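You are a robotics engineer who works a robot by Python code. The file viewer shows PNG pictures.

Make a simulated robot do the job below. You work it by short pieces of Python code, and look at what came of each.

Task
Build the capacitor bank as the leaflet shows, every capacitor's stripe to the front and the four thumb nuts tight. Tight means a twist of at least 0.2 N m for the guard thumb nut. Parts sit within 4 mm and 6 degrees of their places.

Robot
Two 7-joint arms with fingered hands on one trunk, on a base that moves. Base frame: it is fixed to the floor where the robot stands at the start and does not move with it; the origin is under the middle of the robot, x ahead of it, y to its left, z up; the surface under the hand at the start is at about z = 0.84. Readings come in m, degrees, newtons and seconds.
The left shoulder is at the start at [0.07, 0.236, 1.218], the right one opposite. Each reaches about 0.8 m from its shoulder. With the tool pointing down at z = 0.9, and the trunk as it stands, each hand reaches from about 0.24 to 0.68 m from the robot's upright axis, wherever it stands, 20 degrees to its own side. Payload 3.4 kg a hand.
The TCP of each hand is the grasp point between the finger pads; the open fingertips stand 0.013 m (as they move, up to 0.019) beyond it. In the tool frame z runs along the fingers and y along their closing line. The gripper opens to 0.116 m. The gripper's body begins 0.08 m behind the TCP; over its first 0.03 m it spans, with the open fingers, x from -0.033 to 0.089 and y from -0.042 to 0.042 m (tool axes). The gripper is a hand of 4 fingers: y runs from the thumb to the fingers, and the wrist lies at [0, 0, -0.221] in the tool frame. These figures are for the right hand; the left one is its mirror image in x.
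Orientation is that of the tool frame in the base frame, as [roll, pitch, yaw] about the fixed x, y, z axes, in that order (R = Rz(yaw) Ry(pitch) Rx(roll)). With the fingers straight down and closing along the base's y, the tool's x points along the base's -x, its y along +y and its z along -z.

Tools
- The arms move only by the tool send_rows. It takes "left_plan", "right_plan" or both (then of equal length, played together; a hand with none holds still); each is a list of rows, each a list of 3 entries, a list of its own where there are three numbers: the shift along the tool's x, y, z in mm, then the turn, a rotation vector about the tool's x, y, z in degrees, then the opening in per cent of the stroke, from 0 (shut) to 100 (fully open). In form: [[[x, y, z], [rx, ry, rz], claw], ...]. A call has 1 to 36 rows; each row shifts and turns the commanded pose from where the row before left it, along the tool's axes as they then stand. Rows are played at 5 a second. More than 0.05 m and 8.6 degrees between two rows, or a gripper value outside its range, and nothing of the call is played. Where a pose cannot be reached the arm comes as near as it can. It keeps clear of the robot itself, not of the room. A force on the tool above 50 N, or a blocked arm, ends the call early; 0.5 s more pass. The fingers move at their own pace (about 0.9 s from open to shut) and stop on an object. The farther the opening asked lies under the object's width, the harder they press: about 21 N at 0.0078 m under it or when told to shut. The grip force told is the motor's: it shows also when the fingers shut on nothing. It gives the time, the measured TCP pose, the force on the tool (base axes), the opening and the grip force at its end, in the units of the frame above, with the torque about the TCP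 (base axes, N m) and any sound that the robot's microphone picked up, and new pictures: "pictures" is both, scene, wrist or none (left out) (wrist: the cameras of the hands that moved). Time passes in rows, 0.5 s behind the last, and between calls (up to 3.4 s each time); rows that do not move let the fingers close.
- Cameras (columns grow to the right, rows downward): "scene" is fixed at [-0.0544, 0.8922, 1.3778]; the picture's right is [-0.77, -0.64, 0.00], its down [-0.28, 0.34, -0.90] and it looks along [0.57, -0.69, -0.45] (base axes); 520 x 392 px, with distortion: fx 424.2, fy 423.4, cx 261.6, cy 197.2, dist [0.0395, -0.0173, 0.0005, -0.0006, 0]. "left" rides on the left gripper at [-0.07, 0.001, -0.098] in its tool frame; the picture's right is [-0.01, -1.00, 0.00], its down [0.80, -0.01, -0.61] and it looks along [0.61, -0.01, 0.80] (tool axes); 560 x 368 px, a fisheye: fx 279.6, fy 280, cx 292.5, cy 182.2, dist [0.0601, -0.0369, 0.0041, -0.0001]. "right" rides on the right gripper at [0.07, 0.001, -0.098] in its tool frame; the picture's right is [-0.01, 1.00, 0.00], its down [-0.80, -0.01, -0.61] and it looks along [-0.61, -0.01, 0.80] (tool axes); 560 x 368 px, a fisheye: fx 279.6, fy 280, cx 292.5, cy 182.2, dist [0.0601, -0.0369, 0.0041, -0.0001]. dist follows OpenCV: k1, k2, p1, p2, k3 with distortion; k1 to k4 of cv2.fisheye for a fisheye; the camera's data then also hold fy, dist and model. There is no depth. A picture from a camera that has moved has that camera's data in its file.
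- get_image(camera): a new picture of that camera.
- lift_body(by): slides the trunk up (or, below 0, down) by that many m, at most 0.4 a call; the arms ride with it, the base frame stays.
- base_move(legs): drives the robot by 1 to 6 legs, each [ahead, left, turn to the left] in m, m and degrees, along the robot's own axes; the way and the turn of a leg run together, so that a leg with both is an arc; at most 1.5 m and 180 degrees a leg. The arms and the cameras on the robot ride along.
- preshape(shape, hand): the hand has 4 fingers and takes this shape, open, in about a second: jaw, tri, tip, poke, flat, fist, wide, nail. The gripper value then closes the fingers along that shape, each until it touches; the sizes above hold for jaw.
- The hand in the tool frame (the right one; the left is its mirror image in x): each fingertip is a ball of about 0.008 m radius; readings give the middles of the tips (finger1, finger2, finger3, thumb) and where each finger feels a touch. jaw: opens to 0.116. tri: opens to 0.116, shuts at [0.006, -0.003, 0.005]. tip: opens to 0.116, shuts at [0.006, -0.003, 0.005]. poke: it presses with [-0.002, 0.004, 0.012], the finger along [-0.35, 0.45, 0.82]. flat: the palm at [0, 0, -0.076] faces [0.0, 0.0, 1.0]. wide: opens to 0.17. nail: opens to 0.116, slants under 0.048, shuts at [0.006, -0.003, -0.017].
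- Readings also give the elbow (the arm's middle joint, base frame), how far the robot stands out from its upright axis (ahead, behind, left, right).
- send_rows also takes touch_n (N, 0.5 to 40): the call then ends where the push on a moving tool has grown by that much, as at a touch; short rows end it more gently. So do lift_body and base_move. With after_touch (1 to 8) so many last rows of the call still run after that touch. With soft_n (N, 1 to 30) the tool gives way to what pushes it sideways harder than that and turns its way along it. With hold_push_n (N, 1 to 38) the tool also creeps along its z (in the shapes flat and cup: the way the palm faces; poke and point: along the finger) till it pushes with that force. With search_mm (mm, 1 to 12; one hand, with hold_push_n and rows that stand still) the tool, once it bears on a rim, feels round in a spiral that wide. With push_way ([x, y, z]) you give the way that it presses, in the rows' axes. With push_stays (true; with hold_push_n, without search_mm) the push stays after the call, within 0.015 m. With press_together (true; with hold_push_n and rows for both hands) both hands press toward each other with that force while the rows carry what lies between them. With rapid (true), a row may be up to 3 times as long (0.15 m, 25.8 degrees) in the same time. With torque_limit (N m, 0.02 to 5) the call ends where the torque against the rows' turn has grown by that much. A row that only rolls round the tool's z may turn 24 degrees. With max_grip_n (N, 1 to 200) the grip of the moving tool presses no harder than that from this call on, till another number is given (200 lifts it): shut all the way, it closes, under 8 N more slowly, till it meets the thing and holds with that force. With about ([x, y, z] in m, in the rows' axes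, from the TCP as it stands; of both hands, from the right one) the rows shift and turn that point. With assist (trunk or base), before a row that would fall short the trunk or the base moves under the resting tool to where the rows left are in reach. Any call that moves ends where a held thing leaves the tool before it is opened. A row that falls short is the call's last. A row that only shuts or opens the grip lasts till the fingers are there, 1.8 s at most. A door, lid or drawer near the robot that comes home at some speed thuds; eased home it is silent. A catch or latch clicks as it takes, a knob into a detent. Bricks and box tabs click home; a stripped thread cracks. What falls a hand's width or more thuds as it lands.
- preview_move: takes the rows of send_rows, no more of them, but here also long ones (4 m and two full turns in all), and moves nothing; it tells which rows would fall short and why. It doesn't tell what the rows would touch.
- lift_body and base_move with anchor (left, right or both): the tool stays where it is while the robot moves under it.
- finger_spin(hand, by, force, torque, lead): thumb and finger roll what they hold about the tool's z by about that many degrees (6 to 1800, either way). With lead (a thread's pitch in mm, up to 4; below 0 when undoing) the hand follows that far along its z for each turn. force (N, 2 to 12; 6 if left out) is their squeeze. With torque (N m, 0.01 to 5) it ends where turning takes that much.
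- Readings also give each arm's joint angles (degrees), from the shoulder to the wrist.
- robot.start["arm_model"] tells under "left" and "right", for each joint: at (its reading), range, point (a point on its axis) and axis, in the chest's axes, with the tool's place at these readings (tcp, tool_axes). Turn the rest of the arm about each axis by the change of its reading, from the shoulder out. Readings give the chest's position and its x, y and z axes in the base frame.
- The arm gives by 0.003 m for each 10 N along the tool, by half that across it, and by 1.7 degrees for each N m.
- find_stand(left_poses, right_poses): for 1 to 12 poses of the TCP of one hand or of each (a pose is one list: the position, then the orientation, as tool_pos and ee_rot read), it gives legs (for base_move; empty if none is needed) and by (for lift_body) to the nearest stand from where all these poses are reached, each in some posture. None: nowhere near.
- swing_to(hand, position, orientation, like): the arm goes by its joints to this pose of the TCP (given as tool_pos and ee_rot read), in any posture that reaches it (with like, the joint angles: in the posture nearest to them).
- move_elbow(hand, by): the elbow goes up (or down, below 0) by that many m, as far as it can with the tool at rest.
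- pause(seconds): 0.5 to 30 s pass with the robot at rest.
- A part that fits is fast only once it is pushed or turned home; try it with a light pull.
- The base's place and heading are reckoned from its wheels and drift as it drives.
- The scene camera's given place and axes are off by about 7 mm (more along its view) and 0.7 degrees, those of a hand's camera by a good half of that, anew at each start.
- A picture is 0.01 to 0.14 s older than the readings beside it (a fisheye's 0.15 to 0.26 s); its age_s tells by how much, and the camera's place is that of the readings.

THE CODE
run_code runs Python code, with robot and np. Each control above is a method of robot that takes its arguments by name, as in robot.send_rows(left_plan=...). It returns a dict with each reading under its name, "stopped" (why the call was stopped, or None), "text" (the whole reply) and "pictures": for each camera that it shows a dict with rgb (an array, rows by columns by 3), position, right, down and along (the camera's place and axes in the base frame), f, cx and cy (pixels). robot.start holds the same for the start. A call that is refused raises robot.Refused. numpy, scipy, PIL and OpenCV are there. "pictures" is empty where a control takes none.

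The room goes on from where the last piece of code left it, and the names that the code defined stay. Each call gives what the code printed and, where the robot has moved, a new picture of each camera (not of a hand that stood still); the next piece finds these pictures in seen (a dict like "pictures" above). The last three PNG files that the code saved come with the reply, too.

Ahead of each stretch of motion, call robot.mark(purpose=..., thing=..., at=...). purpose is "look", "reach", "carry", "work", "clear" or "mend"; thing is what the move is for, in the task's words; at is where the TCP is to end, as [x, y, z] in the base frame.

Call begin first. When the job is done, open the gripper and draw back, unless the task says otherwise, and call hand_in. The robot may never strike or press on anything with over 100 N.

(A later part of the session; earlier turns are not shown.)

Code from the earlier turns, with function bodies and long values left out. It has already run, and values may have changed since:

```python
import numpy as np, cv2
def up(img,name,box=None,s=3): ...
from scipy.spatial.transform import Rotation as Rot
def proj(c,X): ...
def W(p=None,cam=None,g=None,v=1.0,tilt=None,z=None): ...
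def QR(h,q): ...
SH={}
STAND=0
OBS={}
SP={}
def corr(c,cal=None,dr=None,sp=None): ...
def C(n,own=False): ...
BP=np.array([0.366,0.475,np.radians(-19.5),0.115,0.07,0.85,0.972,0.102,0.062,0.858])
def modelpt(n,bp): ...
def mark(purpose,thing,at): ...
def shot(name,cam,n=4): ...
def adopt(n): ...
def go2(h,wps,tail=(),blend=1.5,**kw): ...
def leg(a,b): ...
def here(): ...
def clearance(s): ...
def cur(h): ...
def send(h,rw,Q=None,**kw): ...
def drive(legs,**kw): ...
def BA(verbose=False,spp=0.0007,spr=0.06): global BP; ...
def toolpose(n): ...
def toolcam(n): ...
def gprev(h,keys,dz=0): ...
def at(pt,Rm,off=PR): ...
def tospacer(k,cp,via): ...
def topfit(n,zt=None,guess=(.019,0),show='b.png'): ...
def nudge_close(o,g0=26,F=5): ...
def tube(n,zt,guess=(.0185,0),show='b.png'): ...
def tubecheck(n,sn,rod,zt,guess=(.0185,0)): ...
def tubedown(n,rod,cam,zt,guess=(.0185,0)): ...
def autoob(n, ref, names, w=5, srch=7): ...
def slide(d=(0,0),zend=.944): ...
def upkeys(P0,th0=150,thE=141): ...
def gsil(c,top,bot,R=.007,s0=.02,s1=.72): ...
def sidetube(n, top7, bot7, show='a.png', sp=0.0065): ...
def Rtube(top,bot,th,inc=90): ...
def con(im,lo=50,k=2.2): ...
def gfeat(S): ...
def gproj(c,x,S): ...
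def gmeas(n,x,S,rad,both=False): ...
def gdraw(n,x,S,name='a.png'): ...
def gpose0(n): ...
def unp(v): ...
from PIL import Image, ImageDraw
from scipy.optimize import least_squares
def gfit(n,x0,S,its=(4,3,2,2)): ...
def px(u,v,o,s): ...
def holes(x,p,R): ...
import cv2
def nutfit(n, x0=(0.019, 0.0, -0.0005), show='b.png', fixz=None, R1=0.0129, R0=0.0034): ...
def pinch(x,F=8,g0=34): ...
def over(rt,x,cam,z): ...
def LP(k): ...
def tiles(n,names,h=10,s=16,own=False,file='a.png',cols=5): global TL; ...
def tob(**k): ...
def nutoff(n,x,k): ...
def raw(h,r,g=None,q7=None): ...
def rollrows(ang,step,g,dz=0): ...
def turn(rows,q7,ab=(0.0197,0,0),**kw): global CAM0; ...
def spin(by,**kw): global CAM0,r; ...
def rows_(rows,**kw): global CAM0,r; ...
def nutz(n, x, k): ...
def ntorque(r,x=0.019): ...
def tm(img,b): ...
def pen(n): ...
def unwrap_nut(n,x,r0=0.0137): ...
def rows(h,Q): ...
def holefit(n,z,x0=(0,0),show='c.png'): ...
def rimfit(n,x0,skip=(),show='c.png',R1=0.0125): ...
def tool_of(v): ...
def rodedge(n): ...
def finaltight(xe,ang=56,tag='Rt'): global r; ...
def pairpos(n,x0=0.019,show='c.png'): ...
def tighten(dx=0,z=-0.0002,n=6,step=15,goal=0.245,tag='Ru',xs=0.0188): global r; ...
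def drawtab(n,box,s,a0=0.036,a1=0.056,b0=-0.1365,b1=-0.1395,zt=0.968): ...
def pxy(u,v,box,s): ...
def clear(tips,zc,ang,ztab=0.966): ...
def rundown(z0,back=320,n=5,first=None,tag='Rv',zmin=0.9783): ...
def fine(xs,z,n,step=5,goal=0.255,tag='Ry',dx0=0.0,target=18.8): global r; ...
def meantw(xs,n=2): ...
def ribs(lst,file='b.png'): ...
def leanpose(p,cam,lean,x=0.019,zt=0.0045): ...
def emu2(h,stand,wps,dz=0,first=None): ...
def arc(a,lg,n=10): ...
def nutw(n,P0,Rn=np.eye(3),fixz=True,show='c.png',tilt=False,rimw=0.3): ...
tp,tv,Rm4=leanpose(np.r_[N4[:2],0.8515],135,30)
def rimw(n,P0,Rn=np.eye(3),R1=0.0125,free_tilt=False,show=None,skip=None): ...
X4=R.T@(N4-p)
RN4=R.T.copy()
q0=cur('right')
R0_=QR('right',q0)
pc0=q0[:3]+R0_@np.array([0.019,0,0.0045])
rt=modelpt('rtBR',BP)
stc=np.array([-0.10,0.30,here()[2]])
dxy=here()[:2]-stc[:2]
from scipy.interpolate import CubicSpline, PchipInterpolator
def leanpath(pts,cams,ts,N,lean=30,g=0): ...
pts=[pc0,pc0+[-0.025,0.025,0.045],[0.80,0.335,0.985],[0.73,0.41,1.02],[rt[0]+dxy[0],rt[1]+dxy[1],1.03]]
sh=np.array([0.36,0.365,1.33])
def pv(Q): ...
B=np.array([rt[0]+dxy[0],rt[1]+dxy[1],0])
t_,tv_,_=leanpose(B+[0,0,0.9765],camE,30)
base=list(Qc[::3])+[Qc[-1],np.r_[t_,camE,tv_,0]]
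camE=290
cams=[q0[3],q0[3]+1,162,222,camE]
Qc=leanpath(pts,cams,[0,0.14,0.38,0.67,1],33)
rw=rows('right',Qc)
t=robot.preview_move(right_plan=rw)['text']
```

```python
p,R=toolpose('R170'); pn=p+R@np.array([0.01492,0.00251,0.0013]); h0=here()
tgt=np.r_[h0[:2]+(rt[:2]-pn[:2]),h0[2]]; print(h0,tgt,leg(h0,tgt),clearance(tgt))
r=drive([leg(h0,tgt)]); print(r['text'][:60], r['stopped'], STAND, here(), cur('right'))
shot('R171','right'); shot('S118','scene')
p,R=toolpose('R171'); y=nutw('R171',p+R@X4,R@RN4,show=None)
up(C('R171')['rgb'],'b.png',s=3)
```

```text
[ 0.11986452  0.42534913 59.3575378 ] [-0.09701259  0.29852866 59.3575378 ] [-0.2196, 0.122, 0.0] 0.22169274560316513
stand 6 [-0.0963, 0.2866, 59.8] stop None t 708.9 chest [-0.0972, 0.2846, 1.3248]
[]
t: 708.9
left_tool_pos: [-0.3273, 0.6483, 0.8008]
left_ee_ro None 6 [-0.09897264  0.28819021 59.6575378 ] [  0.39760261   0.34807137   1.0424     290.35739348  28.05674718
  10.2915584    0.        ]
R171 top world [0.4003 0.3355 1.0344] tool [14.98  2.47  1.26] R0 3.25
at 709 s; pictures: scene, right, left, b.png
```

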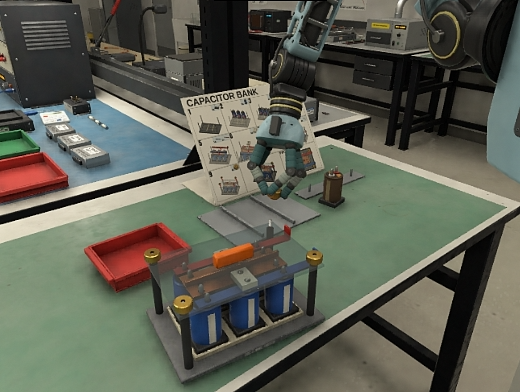

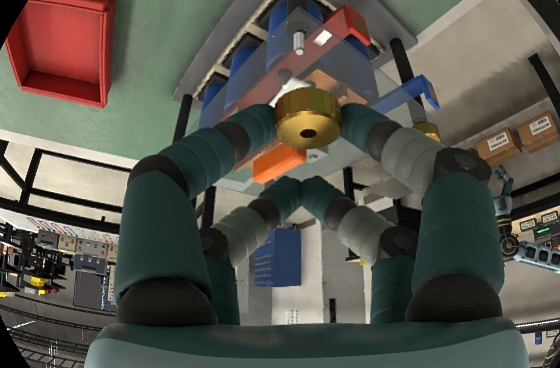

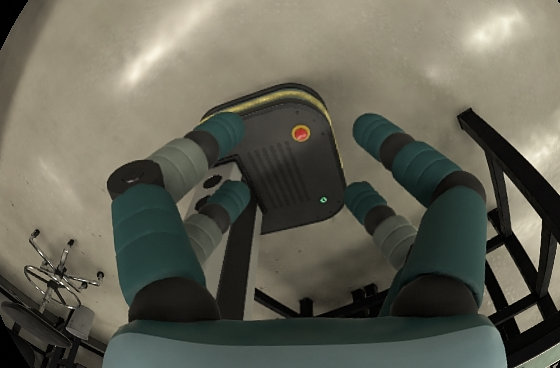

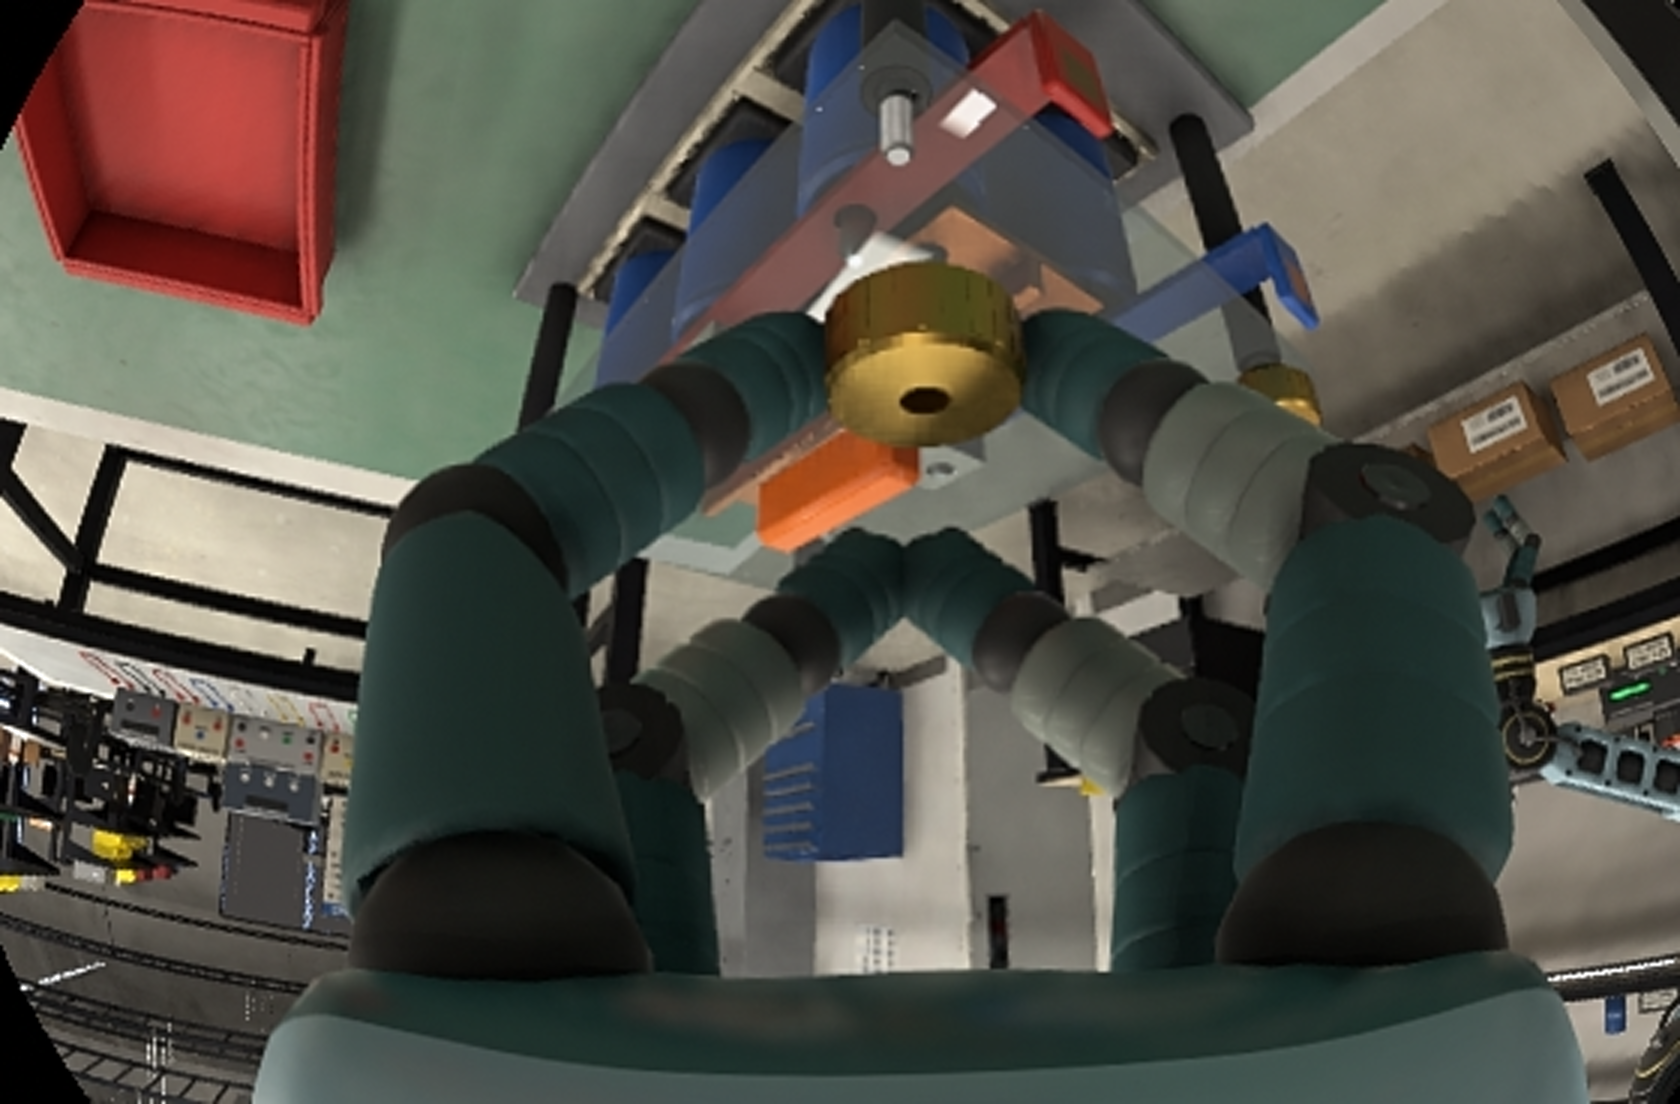

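```python
from collections import Counter
cnt=Counter(n for s,n in OBS)
c=C('R171'); im=Image.fromarray(cv2.resize(c['rgb'],None,fx=3,fy=3,interpolation=cv2.INTER_CUBIC)); dr=ImageDraw.Draw(im)
for k in cnt:
    try: q=proj(c,LP(k))
    except Exception as e: continue
    if 0<q[0]<560 and 0<q[1]<230:
        u=(q+.5)*3; dr.ellipse([u[0]-2,u[1]-2,u[0]+2,u[1]+2],fill='magenta'); dr.text((u[0]+4,u[1]-4),k,fill='yellow'); print(k,cnt[k],LP(k).round(4),u.round(0))
im.crop((0,0,1680,700)).save('a.png')
```

```text
rtBR 18 [0.4007 0.3439 0.976 ] [895. 153.]
rtBL 13 [0.4754 0.5612 0.976 ] [513. 545.]
rtFR 14 [0.2684 0.3893 0.976 ] [1274.  418.]
rtFL 17 [0.3431 0.6067 0.976 ] [811. 618.]
P1w 21 [0.4157 0.5338 0.956 ] [677. 489.]
P1r 19 [0.4385 0.5265 0.9561] [618. 472.]
P2w 14 [0.3923 0.4675 0.9561] [779. 410.]
P2r 17 [0.415  0.4596 0.956 ] [712. 384.]
P4w 18 [0.305  0.4245 0.9561] [1095.  392.]
P4r 13 [0.3277 0.4163 0.956 ] [1044.  361.]
P3w 19 [0.3692 0.4021 0.9562] [929. 298.]
P3r 19 [0.3918 0.3944 0.9562] [854. 259.]
P6r 18 [0.3732 0.5478 0.9561] [779. 520.]
P6w 13 [0.3505 0.5555 0.956 ] [827. 535.]
P5r 13 [0.3504 0.4817 0.9562] [890. 453.]
P5w 13 [0.3279 0.4896 0.9562] [941. 474.]
at 709 s; pictures: a.png
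```

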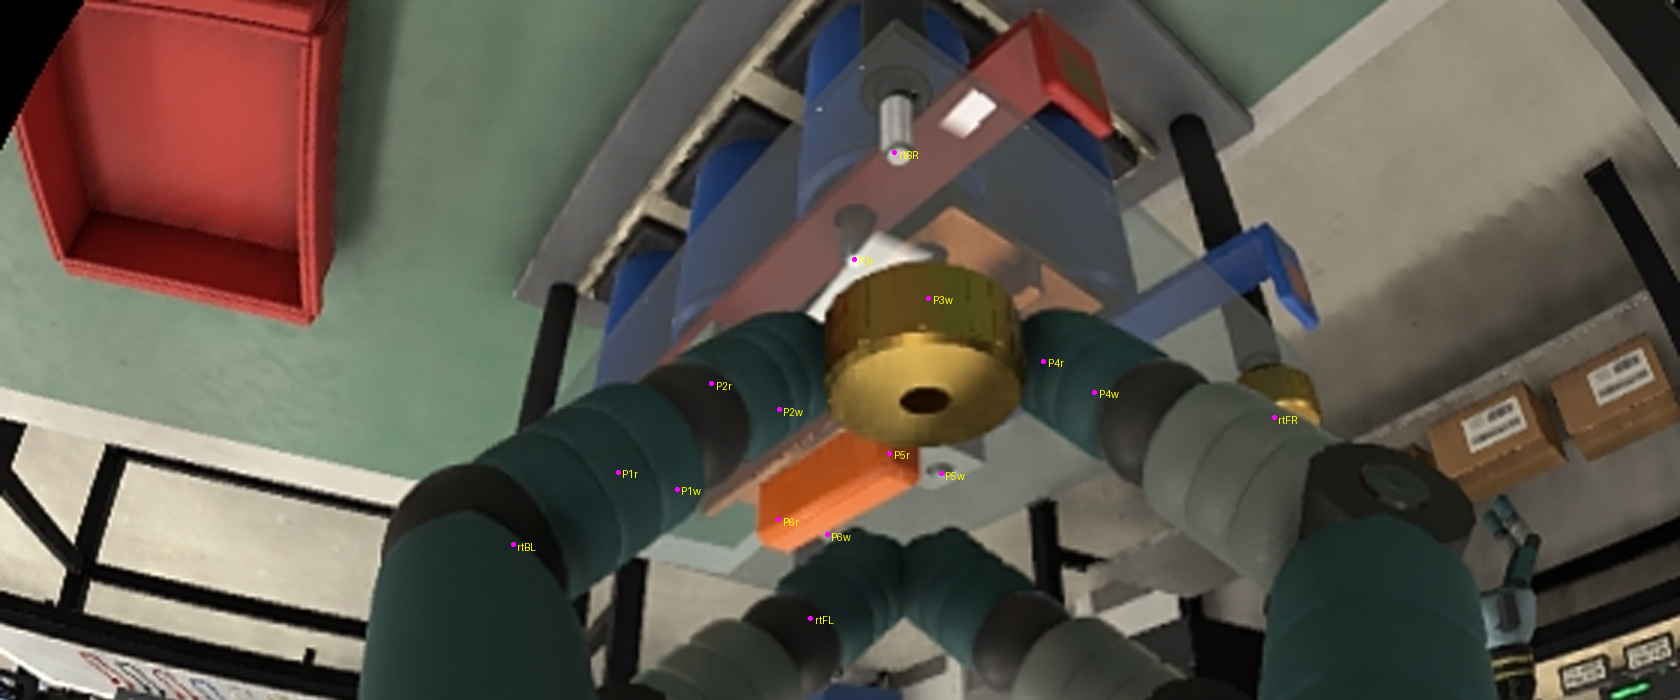

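```python
tiles('R171',['rtBR','P3r','P5w','rbFR','rbBL'])
```

```text
Traceback (most recent call last):
  File "code255", line 1, in <module>
    tiles('R171',['rtBR','P3r','P5w','rbFR','rbBL'])
    ~~~~~^^^^^^^^^^^^^^^^^^^^^^^^^^^^^^^^^^^^^^^^^^^
  File "code174", line 5, in tiles
    q=proj(c,LP(k)); u,v=int(round(q[0])),int(round(q[1]))
             ~~^^^
  File "code174", line 1, in LP
    def LP(k): return modelpt(k,BP) if k.startswith('rt') else PT[k]
                                                               ~~^^^
KeyError: 'rbFR'
at 709 s; pictures: none, as the robot has not moved
```

```python
tiles('R171',['rtBR','P3r','P5w'],cols=3)
```

```text
at 709 s; pictures: a.png
```

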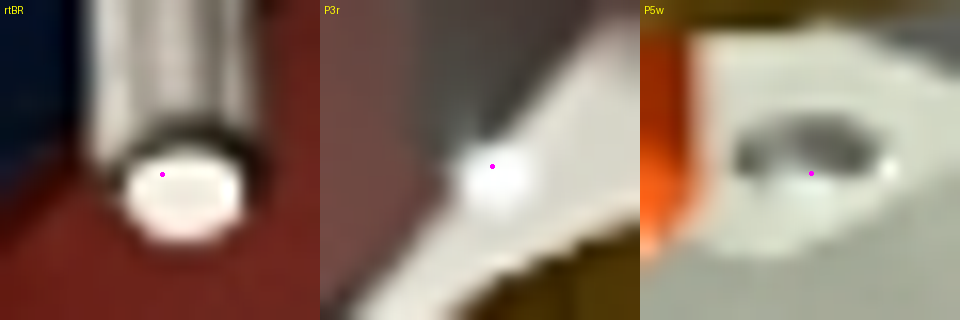

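```python
tob(rtBR=(183,194),P3r=(495,180),P5w=(803,190))
BA()
def overlay_posts(n,file='a.png'):
    c=C(n); s=5; im=Image.fromarray(cv2.resize(c['rgb'],None,fx=s,fy=s,interpolation=cv2.INTER_CUBIC)); dr=ImageDraw.Draw(im)
    def dot(P,col='magenta'):
        u=(proj(c,np.array(P))+.5)*s; dr.ellipse([u[0]-1.5,u[1]-1.5,u[0]+1.5,u[1]+1.5],fill=col)
    for k in ('BR','BL','FR','FL'):
        a=modelpt('rt'+k,BP)
        for z in np.arange(0.852,0.977,0.008): dot([a[0],a[1],z])
        if k!='BR':
            for t in np.radians(np.arange(0,360,15)):
                for z in (0.9777,0.9645): dot([a[0]+0.0133*np.cos(t),a[1]+0.0133*np.sin(t),z],'cyan')
    im.crop((800,0,2300,1000)).save(file)
overlay_posts('R171')
p,R=toolpose('R171'); print(p,Rot.from_matrix(R).as_euler('xyz',degrees=True))
```

```text
rms px 0.33 big []
right [-3.5  3.   1.7] [-0.13 -0.12 -0.  ] BP [0.3719 0.4753] -18.96 [0.1149 0.0699 0.8514 0.976  0.103  0.0668 0.8584] stand [-0.05  0.1   0.28]
{'R163': [-0.03, 0.13, 0.3, -0.0, -0.01, 0.01], 'R164': [0.03, -0.13, 0.12, -0.0, -0.0, -0.0], 'R171': [-0.0, 0.0, -0.41, -0.02, -0.01, 0.0]}
[0.39912955 0.34758511 1.04250893] [-179.8225266    29.81792777  -69.20833774]
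at 709 s; pictures: a.png
```

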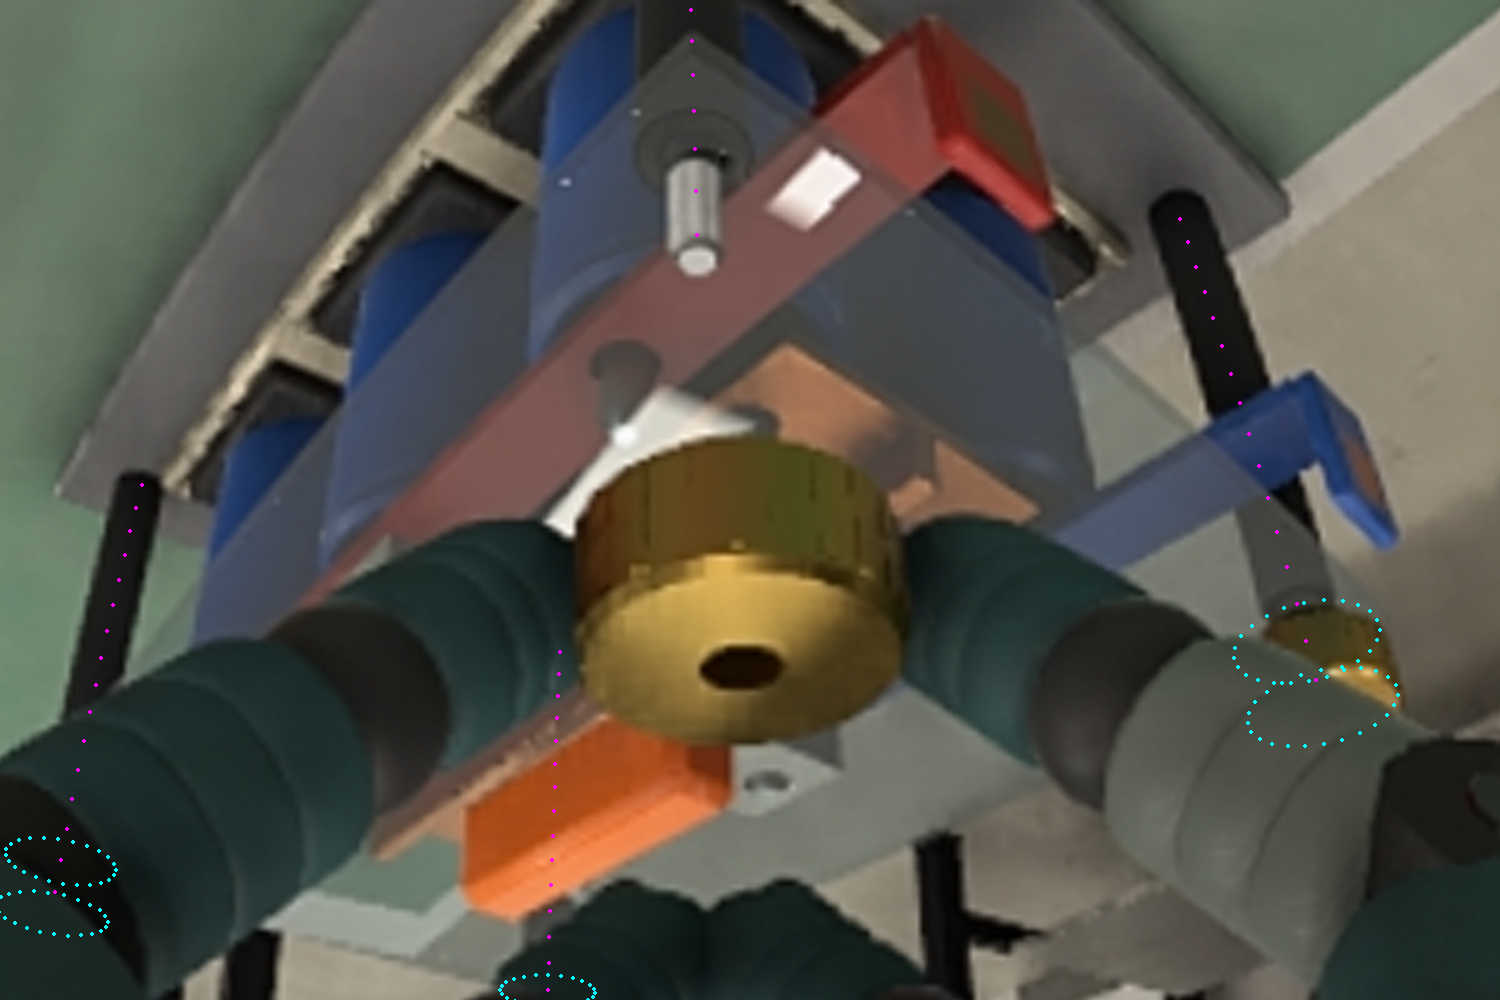

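```python
from scipy.ndimage import map_coordinates, gaussian_filter
def postobs(n,spec,rs=0.0075,verbose=True):
    c=C(n); g=gaussian_filter(c['rgb'].astype(float).mean(2),0.5); out=[]
    for k,zs,rr_ in spec:
        a=modelpt('rt'+k,BP); res=[]
        for z in zs:
            P=np.array([a[0],a[1],z]); d=P-c['position']; t=np.cross(d,[0,0,1.]); t/=np.linalg.norm(t)
            s=np.linspace(-rr_-0.004,rr_+0.004,161); uv=proj(c,[P+x*t for x in s])
            if uv.min()<1: continue
            v=map_coordinates(g,[uv[:,1],uv[:,0]],order=3); dv=np.gradient(v)
            def edge(m,sg):
                w=np.clip(sg*dv,0,None)*m; w=np.clip(w-0.3*w.max(),0,None); return (w*s).sum()/w.sum()
            e0=edge(s<-rr_+0.003,-1); e1=edge(s>rr_-0.003,1)
            res.append(((e0+e1)/2,(e1-e0)/2)); out.append((k,z,proj(c,P+(e0+e1)/2*t)))
        if verbose and res: print(k,'offset mm',np.round(np.array(res)[:,0]*1e3,2),'radius',np.round(np.array(res)[:,1]*1e3,1))
    return out
po=postobs('R171',[('BL',np.arange(0.856,0.905,0.006),0.0075),('FR',np.arange(0.856,0.905,0.006),0.0075),('BR',np.arange(0.936,0.95,0.003),0.0075)])
```

```text
BL offset mm [0.4  0.12 0.21 0.08 0.09 0.19 0.05 0.06 0.2 ] radius [6.5 6.7 6.7 6.8 6.5 6.8 7.  6.5 6.7]
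FR offset mm [-0.01 -0.01 -0.01 -0.3  -0.07 -0.22 -0.14 -0.28 -0.28] radius [6.8 6.8 6.8 6.8 6.9 7.  6.9 7.  6.8]
BR offset mm [-0.04 -0.53  0.62  0.52  0.  ] radius [6.5 7.2 9.3 8.5 6.4]
at 709 s; pictures: none, as the robot has not moved
```

```python
adopt('R171'); rt=modelpt('rtBR',BP)
p,R=toolpose('R171'); y=nutw('R171',p+R@X4,R@RN4,show=None); X4=R.T@(y-p); print('nut axis',(R@RN4)[:,2].round(4), cur('right'))
q=cur('right'); tv=np.array([-np.sin(np.radians(q[3])),np.cos(np.radians(q[3]))])*30
Rg=QR('right',np.r_[q[:4],tv,0]); print((Rg@RN4)[:,2].round(4))
pt=np.array([rt[0],rt[1],1.001])-Rg@X4; print(pt)
r=go2('right',[W(p=(q[:3]+pt)/2+[0.2*(pt[0]-q[0]),0.2*(pt[1]-q[1]),0],tilt=tv,v=0.5),W(p=pt,tilt=tv,v=0.35)],tail=(0,))
shot('R172','right'); p,R=toolpose('R172'); y=nutw('R172',p+R@X4,R@RN4,show='c.png')
tiles('R172',['rtBR','P3r','P5w','P3w','P5r'])
up(C('R172')['rgb'],'b.png',box=(150,0,500,230),s=4)
```

```text
R171 top world [0.4009 0.3359 1.034 ] tool [14.3   2.53  1.65] R0 3.27
nut axis [-0.0028  0.0012  1.    ] [  0.39912955   0.34758511   1.04250893 290.78181754  27.97974239
  10.49910722   0.        ]
[ 9.e-04 -8.e-04  1.e+00]
[0.39894675 0.35559368 1.0095824 ]
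right t 710.1 stop None pos [0.399  0.3555 1.0095] cam 290.8 tilt [28.01 10.66] F [0.2, 0.8, 0.1] T [0.0, 0.0, 0.03] w 0.0154 gf 8.0 q [-11.9, 132.1, -50.5, 125.1, 27.1, 22.4, -48.4]
    right_touch: [[0.0188, 0.0151, 0.0045], -, -, [0.0194, -0.0113, 0.0037]] | right joints allow a turn about the tool's z of: [250.0, -190.0]
R172 top world [0.4012 0.3431 1.0007] tool [14.93  2.51  1.29] R0 3.27
at 710 s; pictures: scene, right, c.png, a.png, b.png
```

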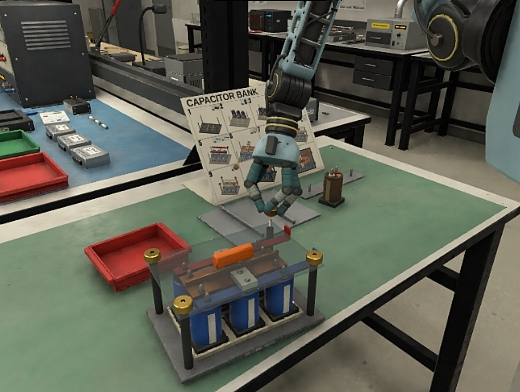

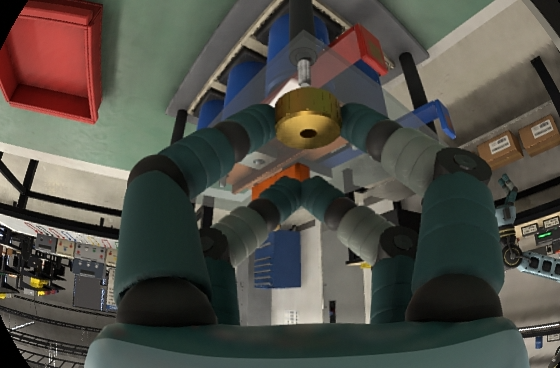

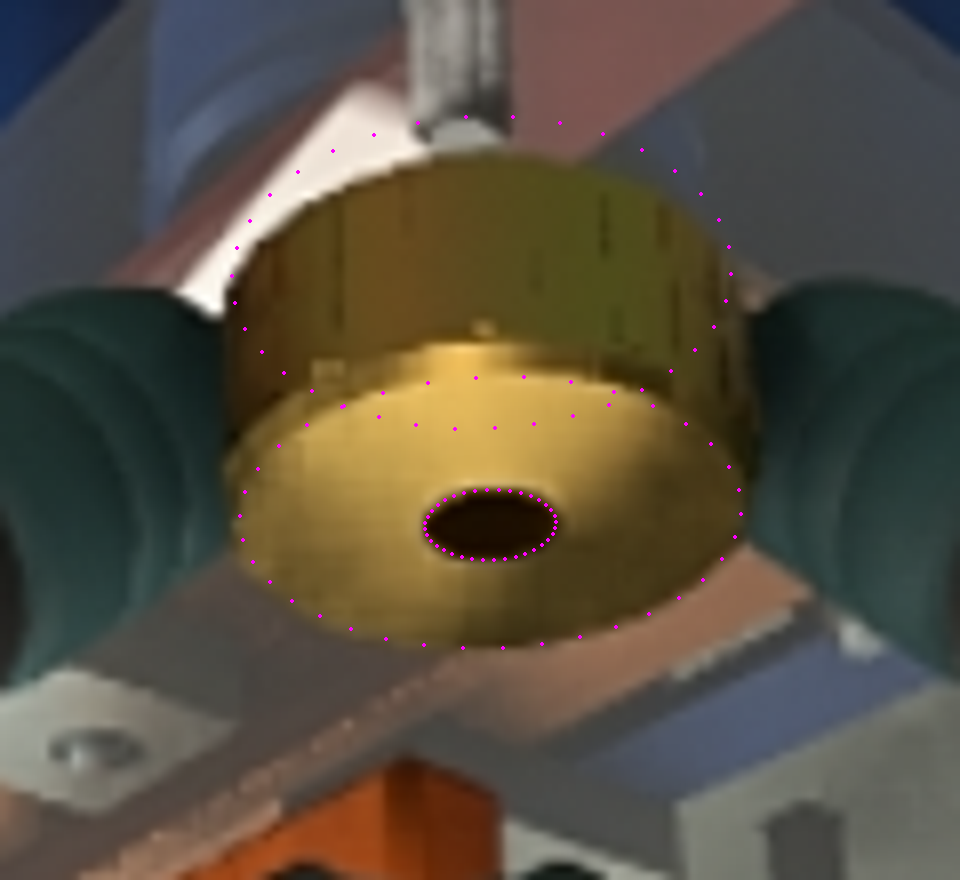

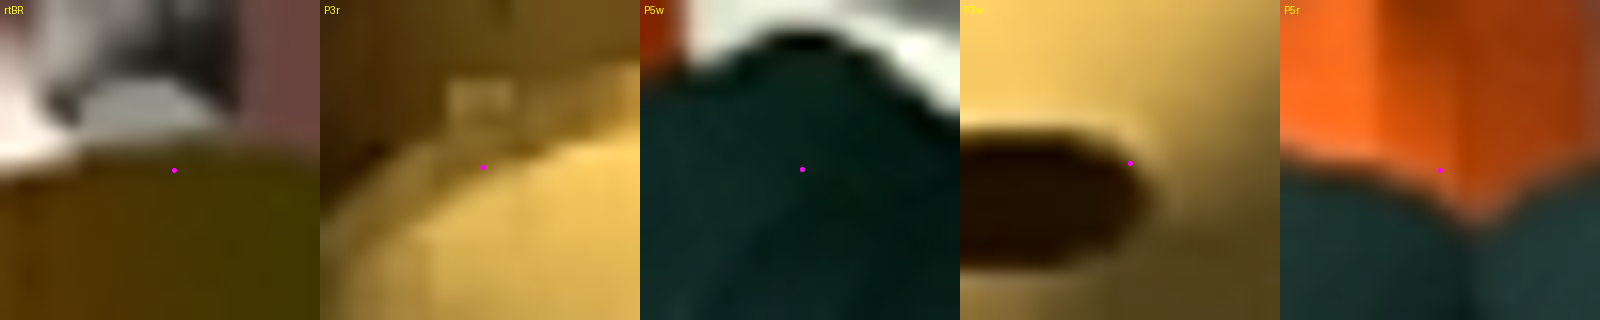

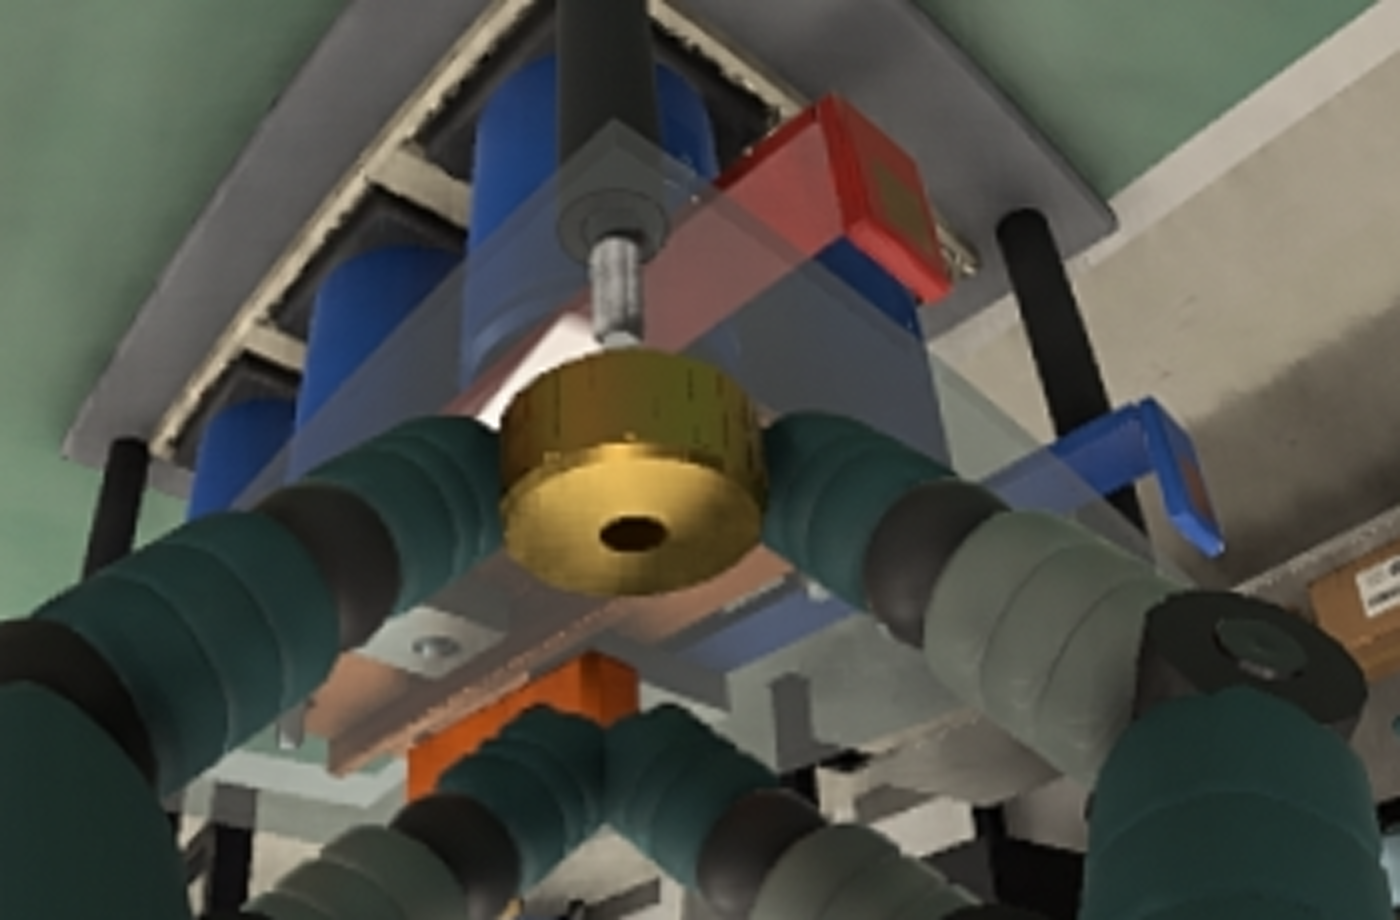

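```python
X4=np.array([0.01494,0.00251,0.00129])
po2=postobs('R172',[('BL',np.arange(0.856,0.905,0.006),0.0068),('FR',np.arange(0.856,0.905,0.006),0.0068),('BR',np.arange(0.915,0.94,0.004),0.0068)])
tiles('R172',['rtBR','P2w','P4r','P1r','P1w'])
```

```text
BL offset mm [ 0.55  0.36  0.47  0.42  0.39  0.62 -1.74 -0.46  1.07] radius [6.5 6.8 6.6 6.6 6.8 6.6 8.8 7.5 9. ]
FR offset mm [0.75 0.87 0.8  0.81 0.77 0.67 0.72 0.58 0.77] radius [6.8 6.8 6.8 6.8 6.9 6.9 6.9 6.9 6.8]
BR offset mm [-1.51  0.89  0.56  1.11  1.05  0.52 -1.54] radius [8.9 6.6 6.9 6.4 6.5 7.  9.1]
at 710 s; pictures: a.png
```

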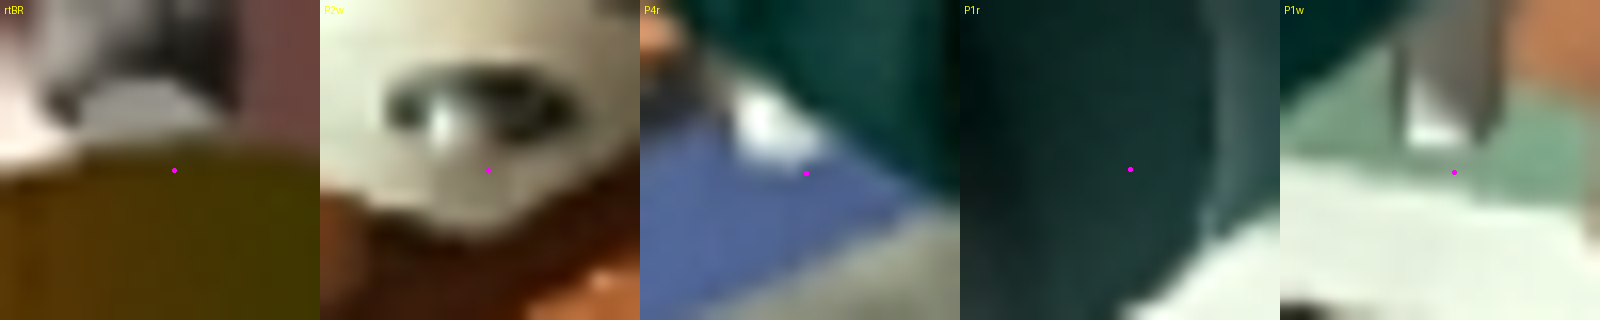

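```python
tob(rtBR=(146,126),P4r=(780,150),P1w=(1440,138),P2w=(472,150))
def localfit(n,po,sig={},spp=0.0012,spr=0.25):
    pts={m:uv for (s,m),uv in OBS.items() if s==n}
    def f(x):
        c=corr(SH[n],sp=x); res=[]
        for m,uv in pts.items(): res+=list((proj(c,LP(m))-uv)/sig.get(m,0.45))
        for k,z,uv in po:
            a=modelpt('rt'+k,BP); u0=proj(c,np.array([a[0],a[1],z])); u1=proj(c,np.array([a[0],a[1],z+0.002])); t=(u1-u0)/np.linalg.norm(u1-u0)
            res.append(((uv-u0)@np.array([-t[1],t[0]]))/0.6)
        return np.r_[res,x[:3]/spp,x[3:]/np.radians(spr)]
    sol=least_squares(f,np.zeros(6),x_scale=1e-3); J=sol.jac; cov=np.linalg.inv(J.T@J)
    print('sp',(sol.x[:3]*1e3).round(2),np.degrees(sol.x[3:]).round(2),'sd',(np.sqrt(np.diag(cov))[:3]*1e3).round(2),'res',f(sol.x).round(1))
    SP[n]=sol.x; return sol.x
pk=[o for o in po2 if (o[0]=='BL' and o[1]<0.888) or o[0]=='FR']
localfit('R172',pk,sig=dict(P2w=1.2,rtBR=0.3))
p,R=toolpose('R172'); nt=p+R@X4; ax=(R@RN4)[:,2]; nb=nt-0.0152*ax
print(p,'top',nt.round(4),'axis',ax.round(4),'rod-bottom',((rt-nb)*1e3).round(2),'tool',(R.T@np.r_[(rt-nb)[:2],0]*1e3).round(2))
```

```text
sp [-0.6  -0.47  1.77] [ 0.05 -0.14  0.1 ] sd [0.28 0.34 0.36] res [-0.1  0.3  0.5 -0.7  0.2  0.7  0.  -0.6 -0.  -0.3 -0.2 -0.3 -0.3 -0.
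  0.1  0.3  0.2  0.2  0.1 -0.1 -0.  -0.3  0.  -0.5 -0.4  1.5  0.2 -0.6
  0.4]
[0.39852119 0.35499064 1.01103542] top [0.4006 0.3426 1.0025] axis [-1.7e-03  3.0e-04  1.0e+00] rod-bottom [  0.08   1.29 -11.26] tool [-1.02 -0.53  0.59]
at 710 s; pictures: none, as the robot has not moved
```

```python
names=[n for n in SH if n.startswith('R') and n[1:].isdigit() and int(n[1:])>=150]
print([(n,n in SP) for n in names])
ims=[]
for n in names:
    im=Image.fromarray(C(n)['rgb'][60:220,210:400]).resize((285,240),Image.BICUBIC); ImageDraw.Draw(im).text((3,3),n+(' BA' if n in SP else ''),fill='yellow'); ims.append(np.array(im))
while len(ims)%6: ims.append(np.zeros_like(ims[0]))
Image.fromarray(np.vstack([np.hstack(ims[i:i+6]) for i in range(0,len(ims),6)])).save('a.png')
```

```text
[('R150', False), ('R151', False), ('R152', True), ('R153', True), ('R154', False), ('R155', False), ('R156', False), ('R157', False), ('R158', False), ('R159', False), ('R160', True), ('R161', False), ('R162', False), ('R163', True), ('R164', True), ('R165', False), ('R166', False), ('R167', False), ('R168', False), ('R169', False), ('R170', False), ('R171', True), ('R172', True)]
at 710 s; pictures: a.png
```

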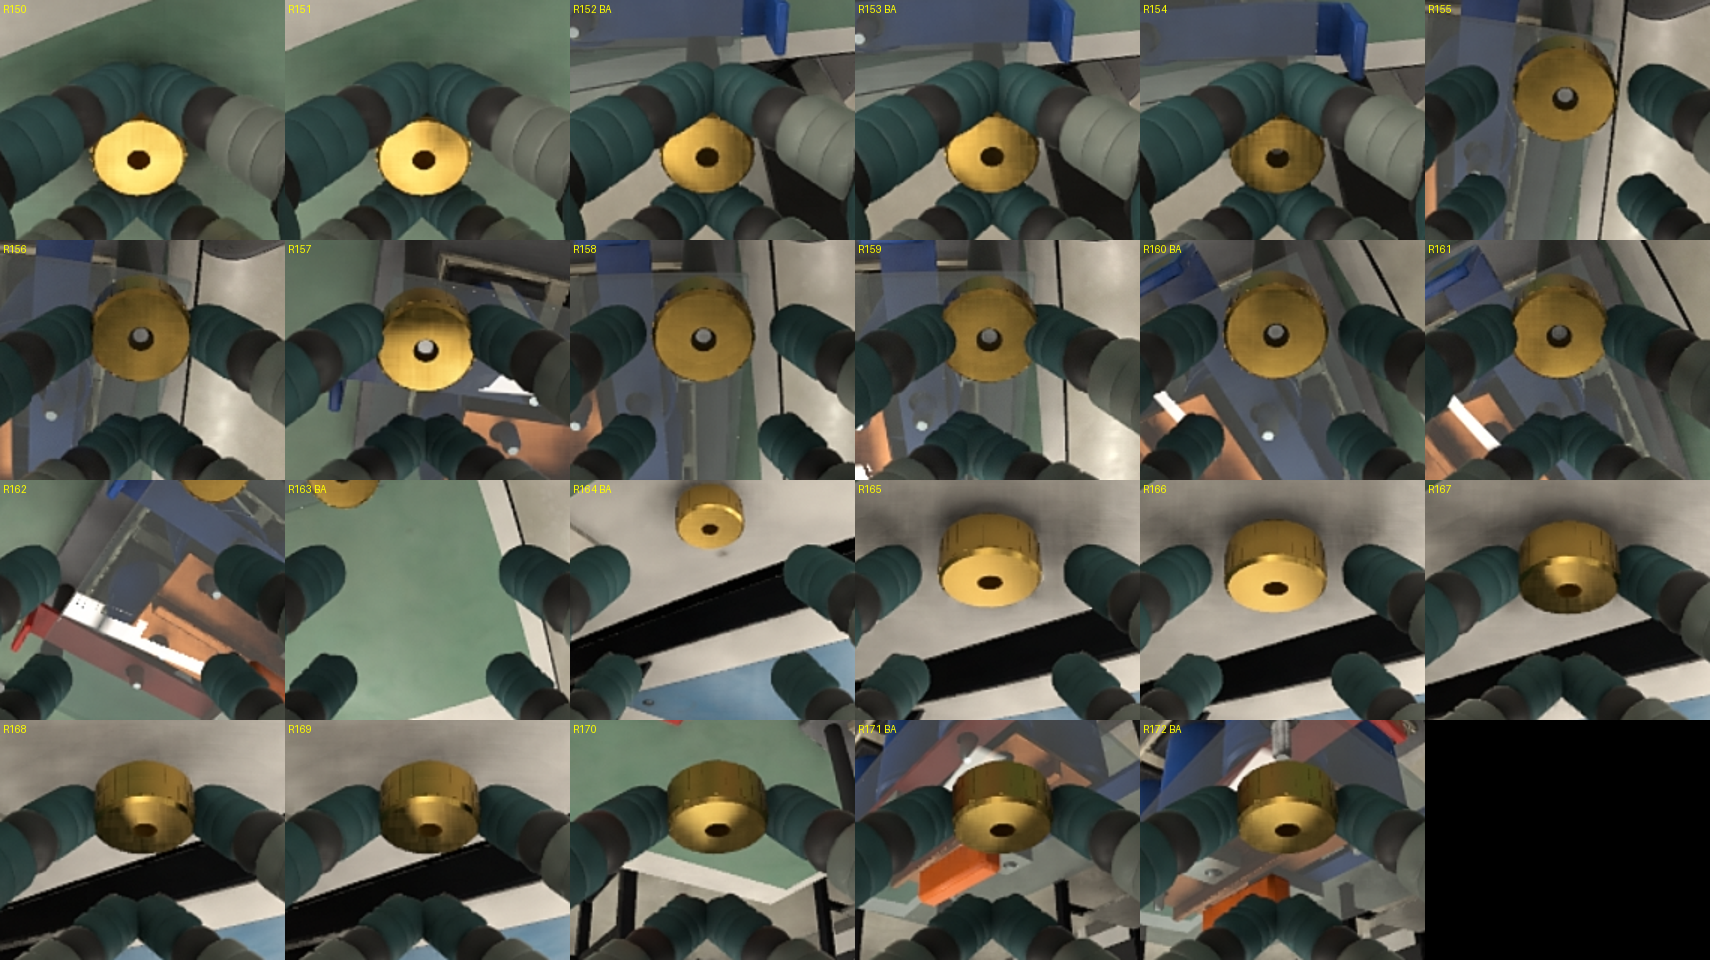

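```python
def silw(n,Xt,Rn,dz=-0.002):
    tc=toolcam(n); img=C(n)['rgb'].astype(float); g=gaussian_filter((img[...,0]-img[...,2])/(img.sum(2)+30),0.3)
    out=[]
    for d_ in (-0.0015,-0.0025,-0.0035,-0.005):
        P=np.array(Xt)+Rn[:,2]*d_; v=P-tc['position']; t=np.cross(v,Rn[:,2]); t/=np.linalg.norm(t)
        vh=v-Rn[:,2]*(v@Rn[:,2]); D=np.linalg.norm(vh); e=[]
        for sg in (-1,1):
            s=np.linspace(0.0118,0.0150,81)
            # tangent points of a cylinder of radius s
            Pts=[P+sg*t*x*np.sqrt(1-(x/D)**2)-vh/D*x*x/D for x in s]; uv=proj(tc,Pts)
            val=map_coordinates(g,[uv[:,1],uv[:,0]],order=1); w=np.clip(-np.gradient(val),0,None); w=np.clip(w-0.4*w.max(),0,None); e.append((w*s).sum()/w.sum())
        out.append(np.mean(e)*1e3)
    return np.round(out,2)
for n in ('R168','R169','R170','R171','R172'): print(n,silw(n,X4,RN4))
p,R=toolpose('R160'); rF=modelpt('rtFR',BP); Xs=R.T@(np.array([rF[0],rF[1],0.9777])-p); print(Xs*1e3)
print('R160',silw('R160',Xs,R.T))
for n in ('R165','R166'):
    p,R=toolpose(n); y=rimw(n,tp*[1,1,1]+[-0.0,0,0] if False else nutw(n,p+R@X4,show=None)); print(n,silw(n,R.T@(y[:3]-p),R.T),(R.T@(y[:3]-p)*1e3).round(2))
p,R=toolpose('R160'); y=rimw('R160',np.array([rF[0],rF[1],0.9777]))
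for n in ('R169','R170'):
    p,R=toolpose(n); y=rimw(n,p+R@X4,R@RN4); print((R.T@(y[:3]-p)*1e3).round(2))
```

```text
R168 [13.26 13.39 13.52 13.74]
R169 [13.27 13.4  13.49 13.74]
R170 [13.27 13.43 13.6  13.62]
R171 [13.32 13.49 13.65 13.6 ]
R172 [13.33 13.45 13.63 13.53]
[20.50643185 -0.95454499 -0.99289857]
R160 [13.32 13.35 13.31 13.21]
R165 top world [0.9024 0.2245 0.8566] tool [18.13 -0.89 -0.54] R0 3.15
R165 top [0.9027 0.2244 0.8564] nut-pair [-1.61  0.5   4.54] tilt [-0.  0.] reading [0.916, 0.2121, 0.8672]
R165 [13.17 13.22 13.21 12.88] [18.03 -0.79 -0.18]
R166 top world [0.9036 0.2228 0.8562] tool [15.75 -0.61  0.83] R0 3.2
R166 top [0.9033 0.223  0.8564] nut-pair [ 0.01 -0.92  4.99] tilt [ 0. -0.] reading [0.9142, 0.2133, 0.8652]
R166 [13.3  13.44 13.31 13.32] [15.93 -0.64  0.5 ]
R160 top [0.2664 0.3883 0.9816] nut-pair [-2.36 -2.71  9.37] tilt [-0. -0.] reading [0.2813, 0.4027, 0.9782]
R169 top [0.902  0.2277 0.8703] nut-pair [0.87 1.89 6.09] tilt [ 0. -0.] reading [0.9118, 0.2142, 0.8783]
[16.6   1.94 -1.15]
R170 top [0.6183 0.469  1.0353] nut-pair [-2.26 -0.72  5.85] tilt [-0. -0.] reading [0.616, 0.4817, 1.043]
[15.99  2.36 -0.53]
at 710 s; pictures: none, as the robot has not moved
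```

```python
adopt('R172'); q=cur('right'); print(q)
dxy_=np.array([-0.00003,0.00157]); tvq=q[4:6]
w1=q[:3]+np.r_[dxy_,-0.004]; w2=q[:3]+np.r_[dxy_,-0.0235]
Qd=np.array([q]+[np.r_[pp,q[3:6],0] for pp in [q[:3]+np.r_[dxy_*0.6,-0.0015],w1]+list(np.linspace(w1,w2,11)[1:])])
r=send('right',rows('right',Qd),Qd,touch_n=2.5)
shot('R173','right'); p,R=toolpose('R173'); y=nutw('R173',p+R@X4,R@RN4,show='c.png')
up(C('R173')['rgb'],'b.png',box=(150,0,500,230),s=4)
```

```text
[  0.39852119   0.35499064   1.01103542 290.7585033   28.01142443
  10.65567912   0.        ]
right t 713.1 stop stopped in row 12 (right hand): the force on the tool changed by as much as was asked; the commanded pose now lies on the row's line, as far along as the tool got pos [0.3983 0.3565 0.9891] cam 290.8 tilt [27.99 10.64] F [-1.5, 1.9, -0.3] T [0.02, 0.03, -0.02] w 0.014 gf 8.0 q [-13.9, 127.7, -49.2, 123.2, 26.1, 19.9, -49.1]
    right_touch: [[0.0178, 0.0147, 0.0039], -, -, [0.0192, -0.0108, 0.003]] | right joints allow a turn about the tool's z of: [250.0, -190.0] | stopped in row 12 (right hand): the force on the tool changed by as much as was asked; the commanded pose now lies on the row's line, as far along as the tool got
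R173 top world [0.4005 0.3449 0.9812] tool [14.44  2.25  1.58] R0 3.26
at 713 s; pictures: scene, right, c.png, b.png
```

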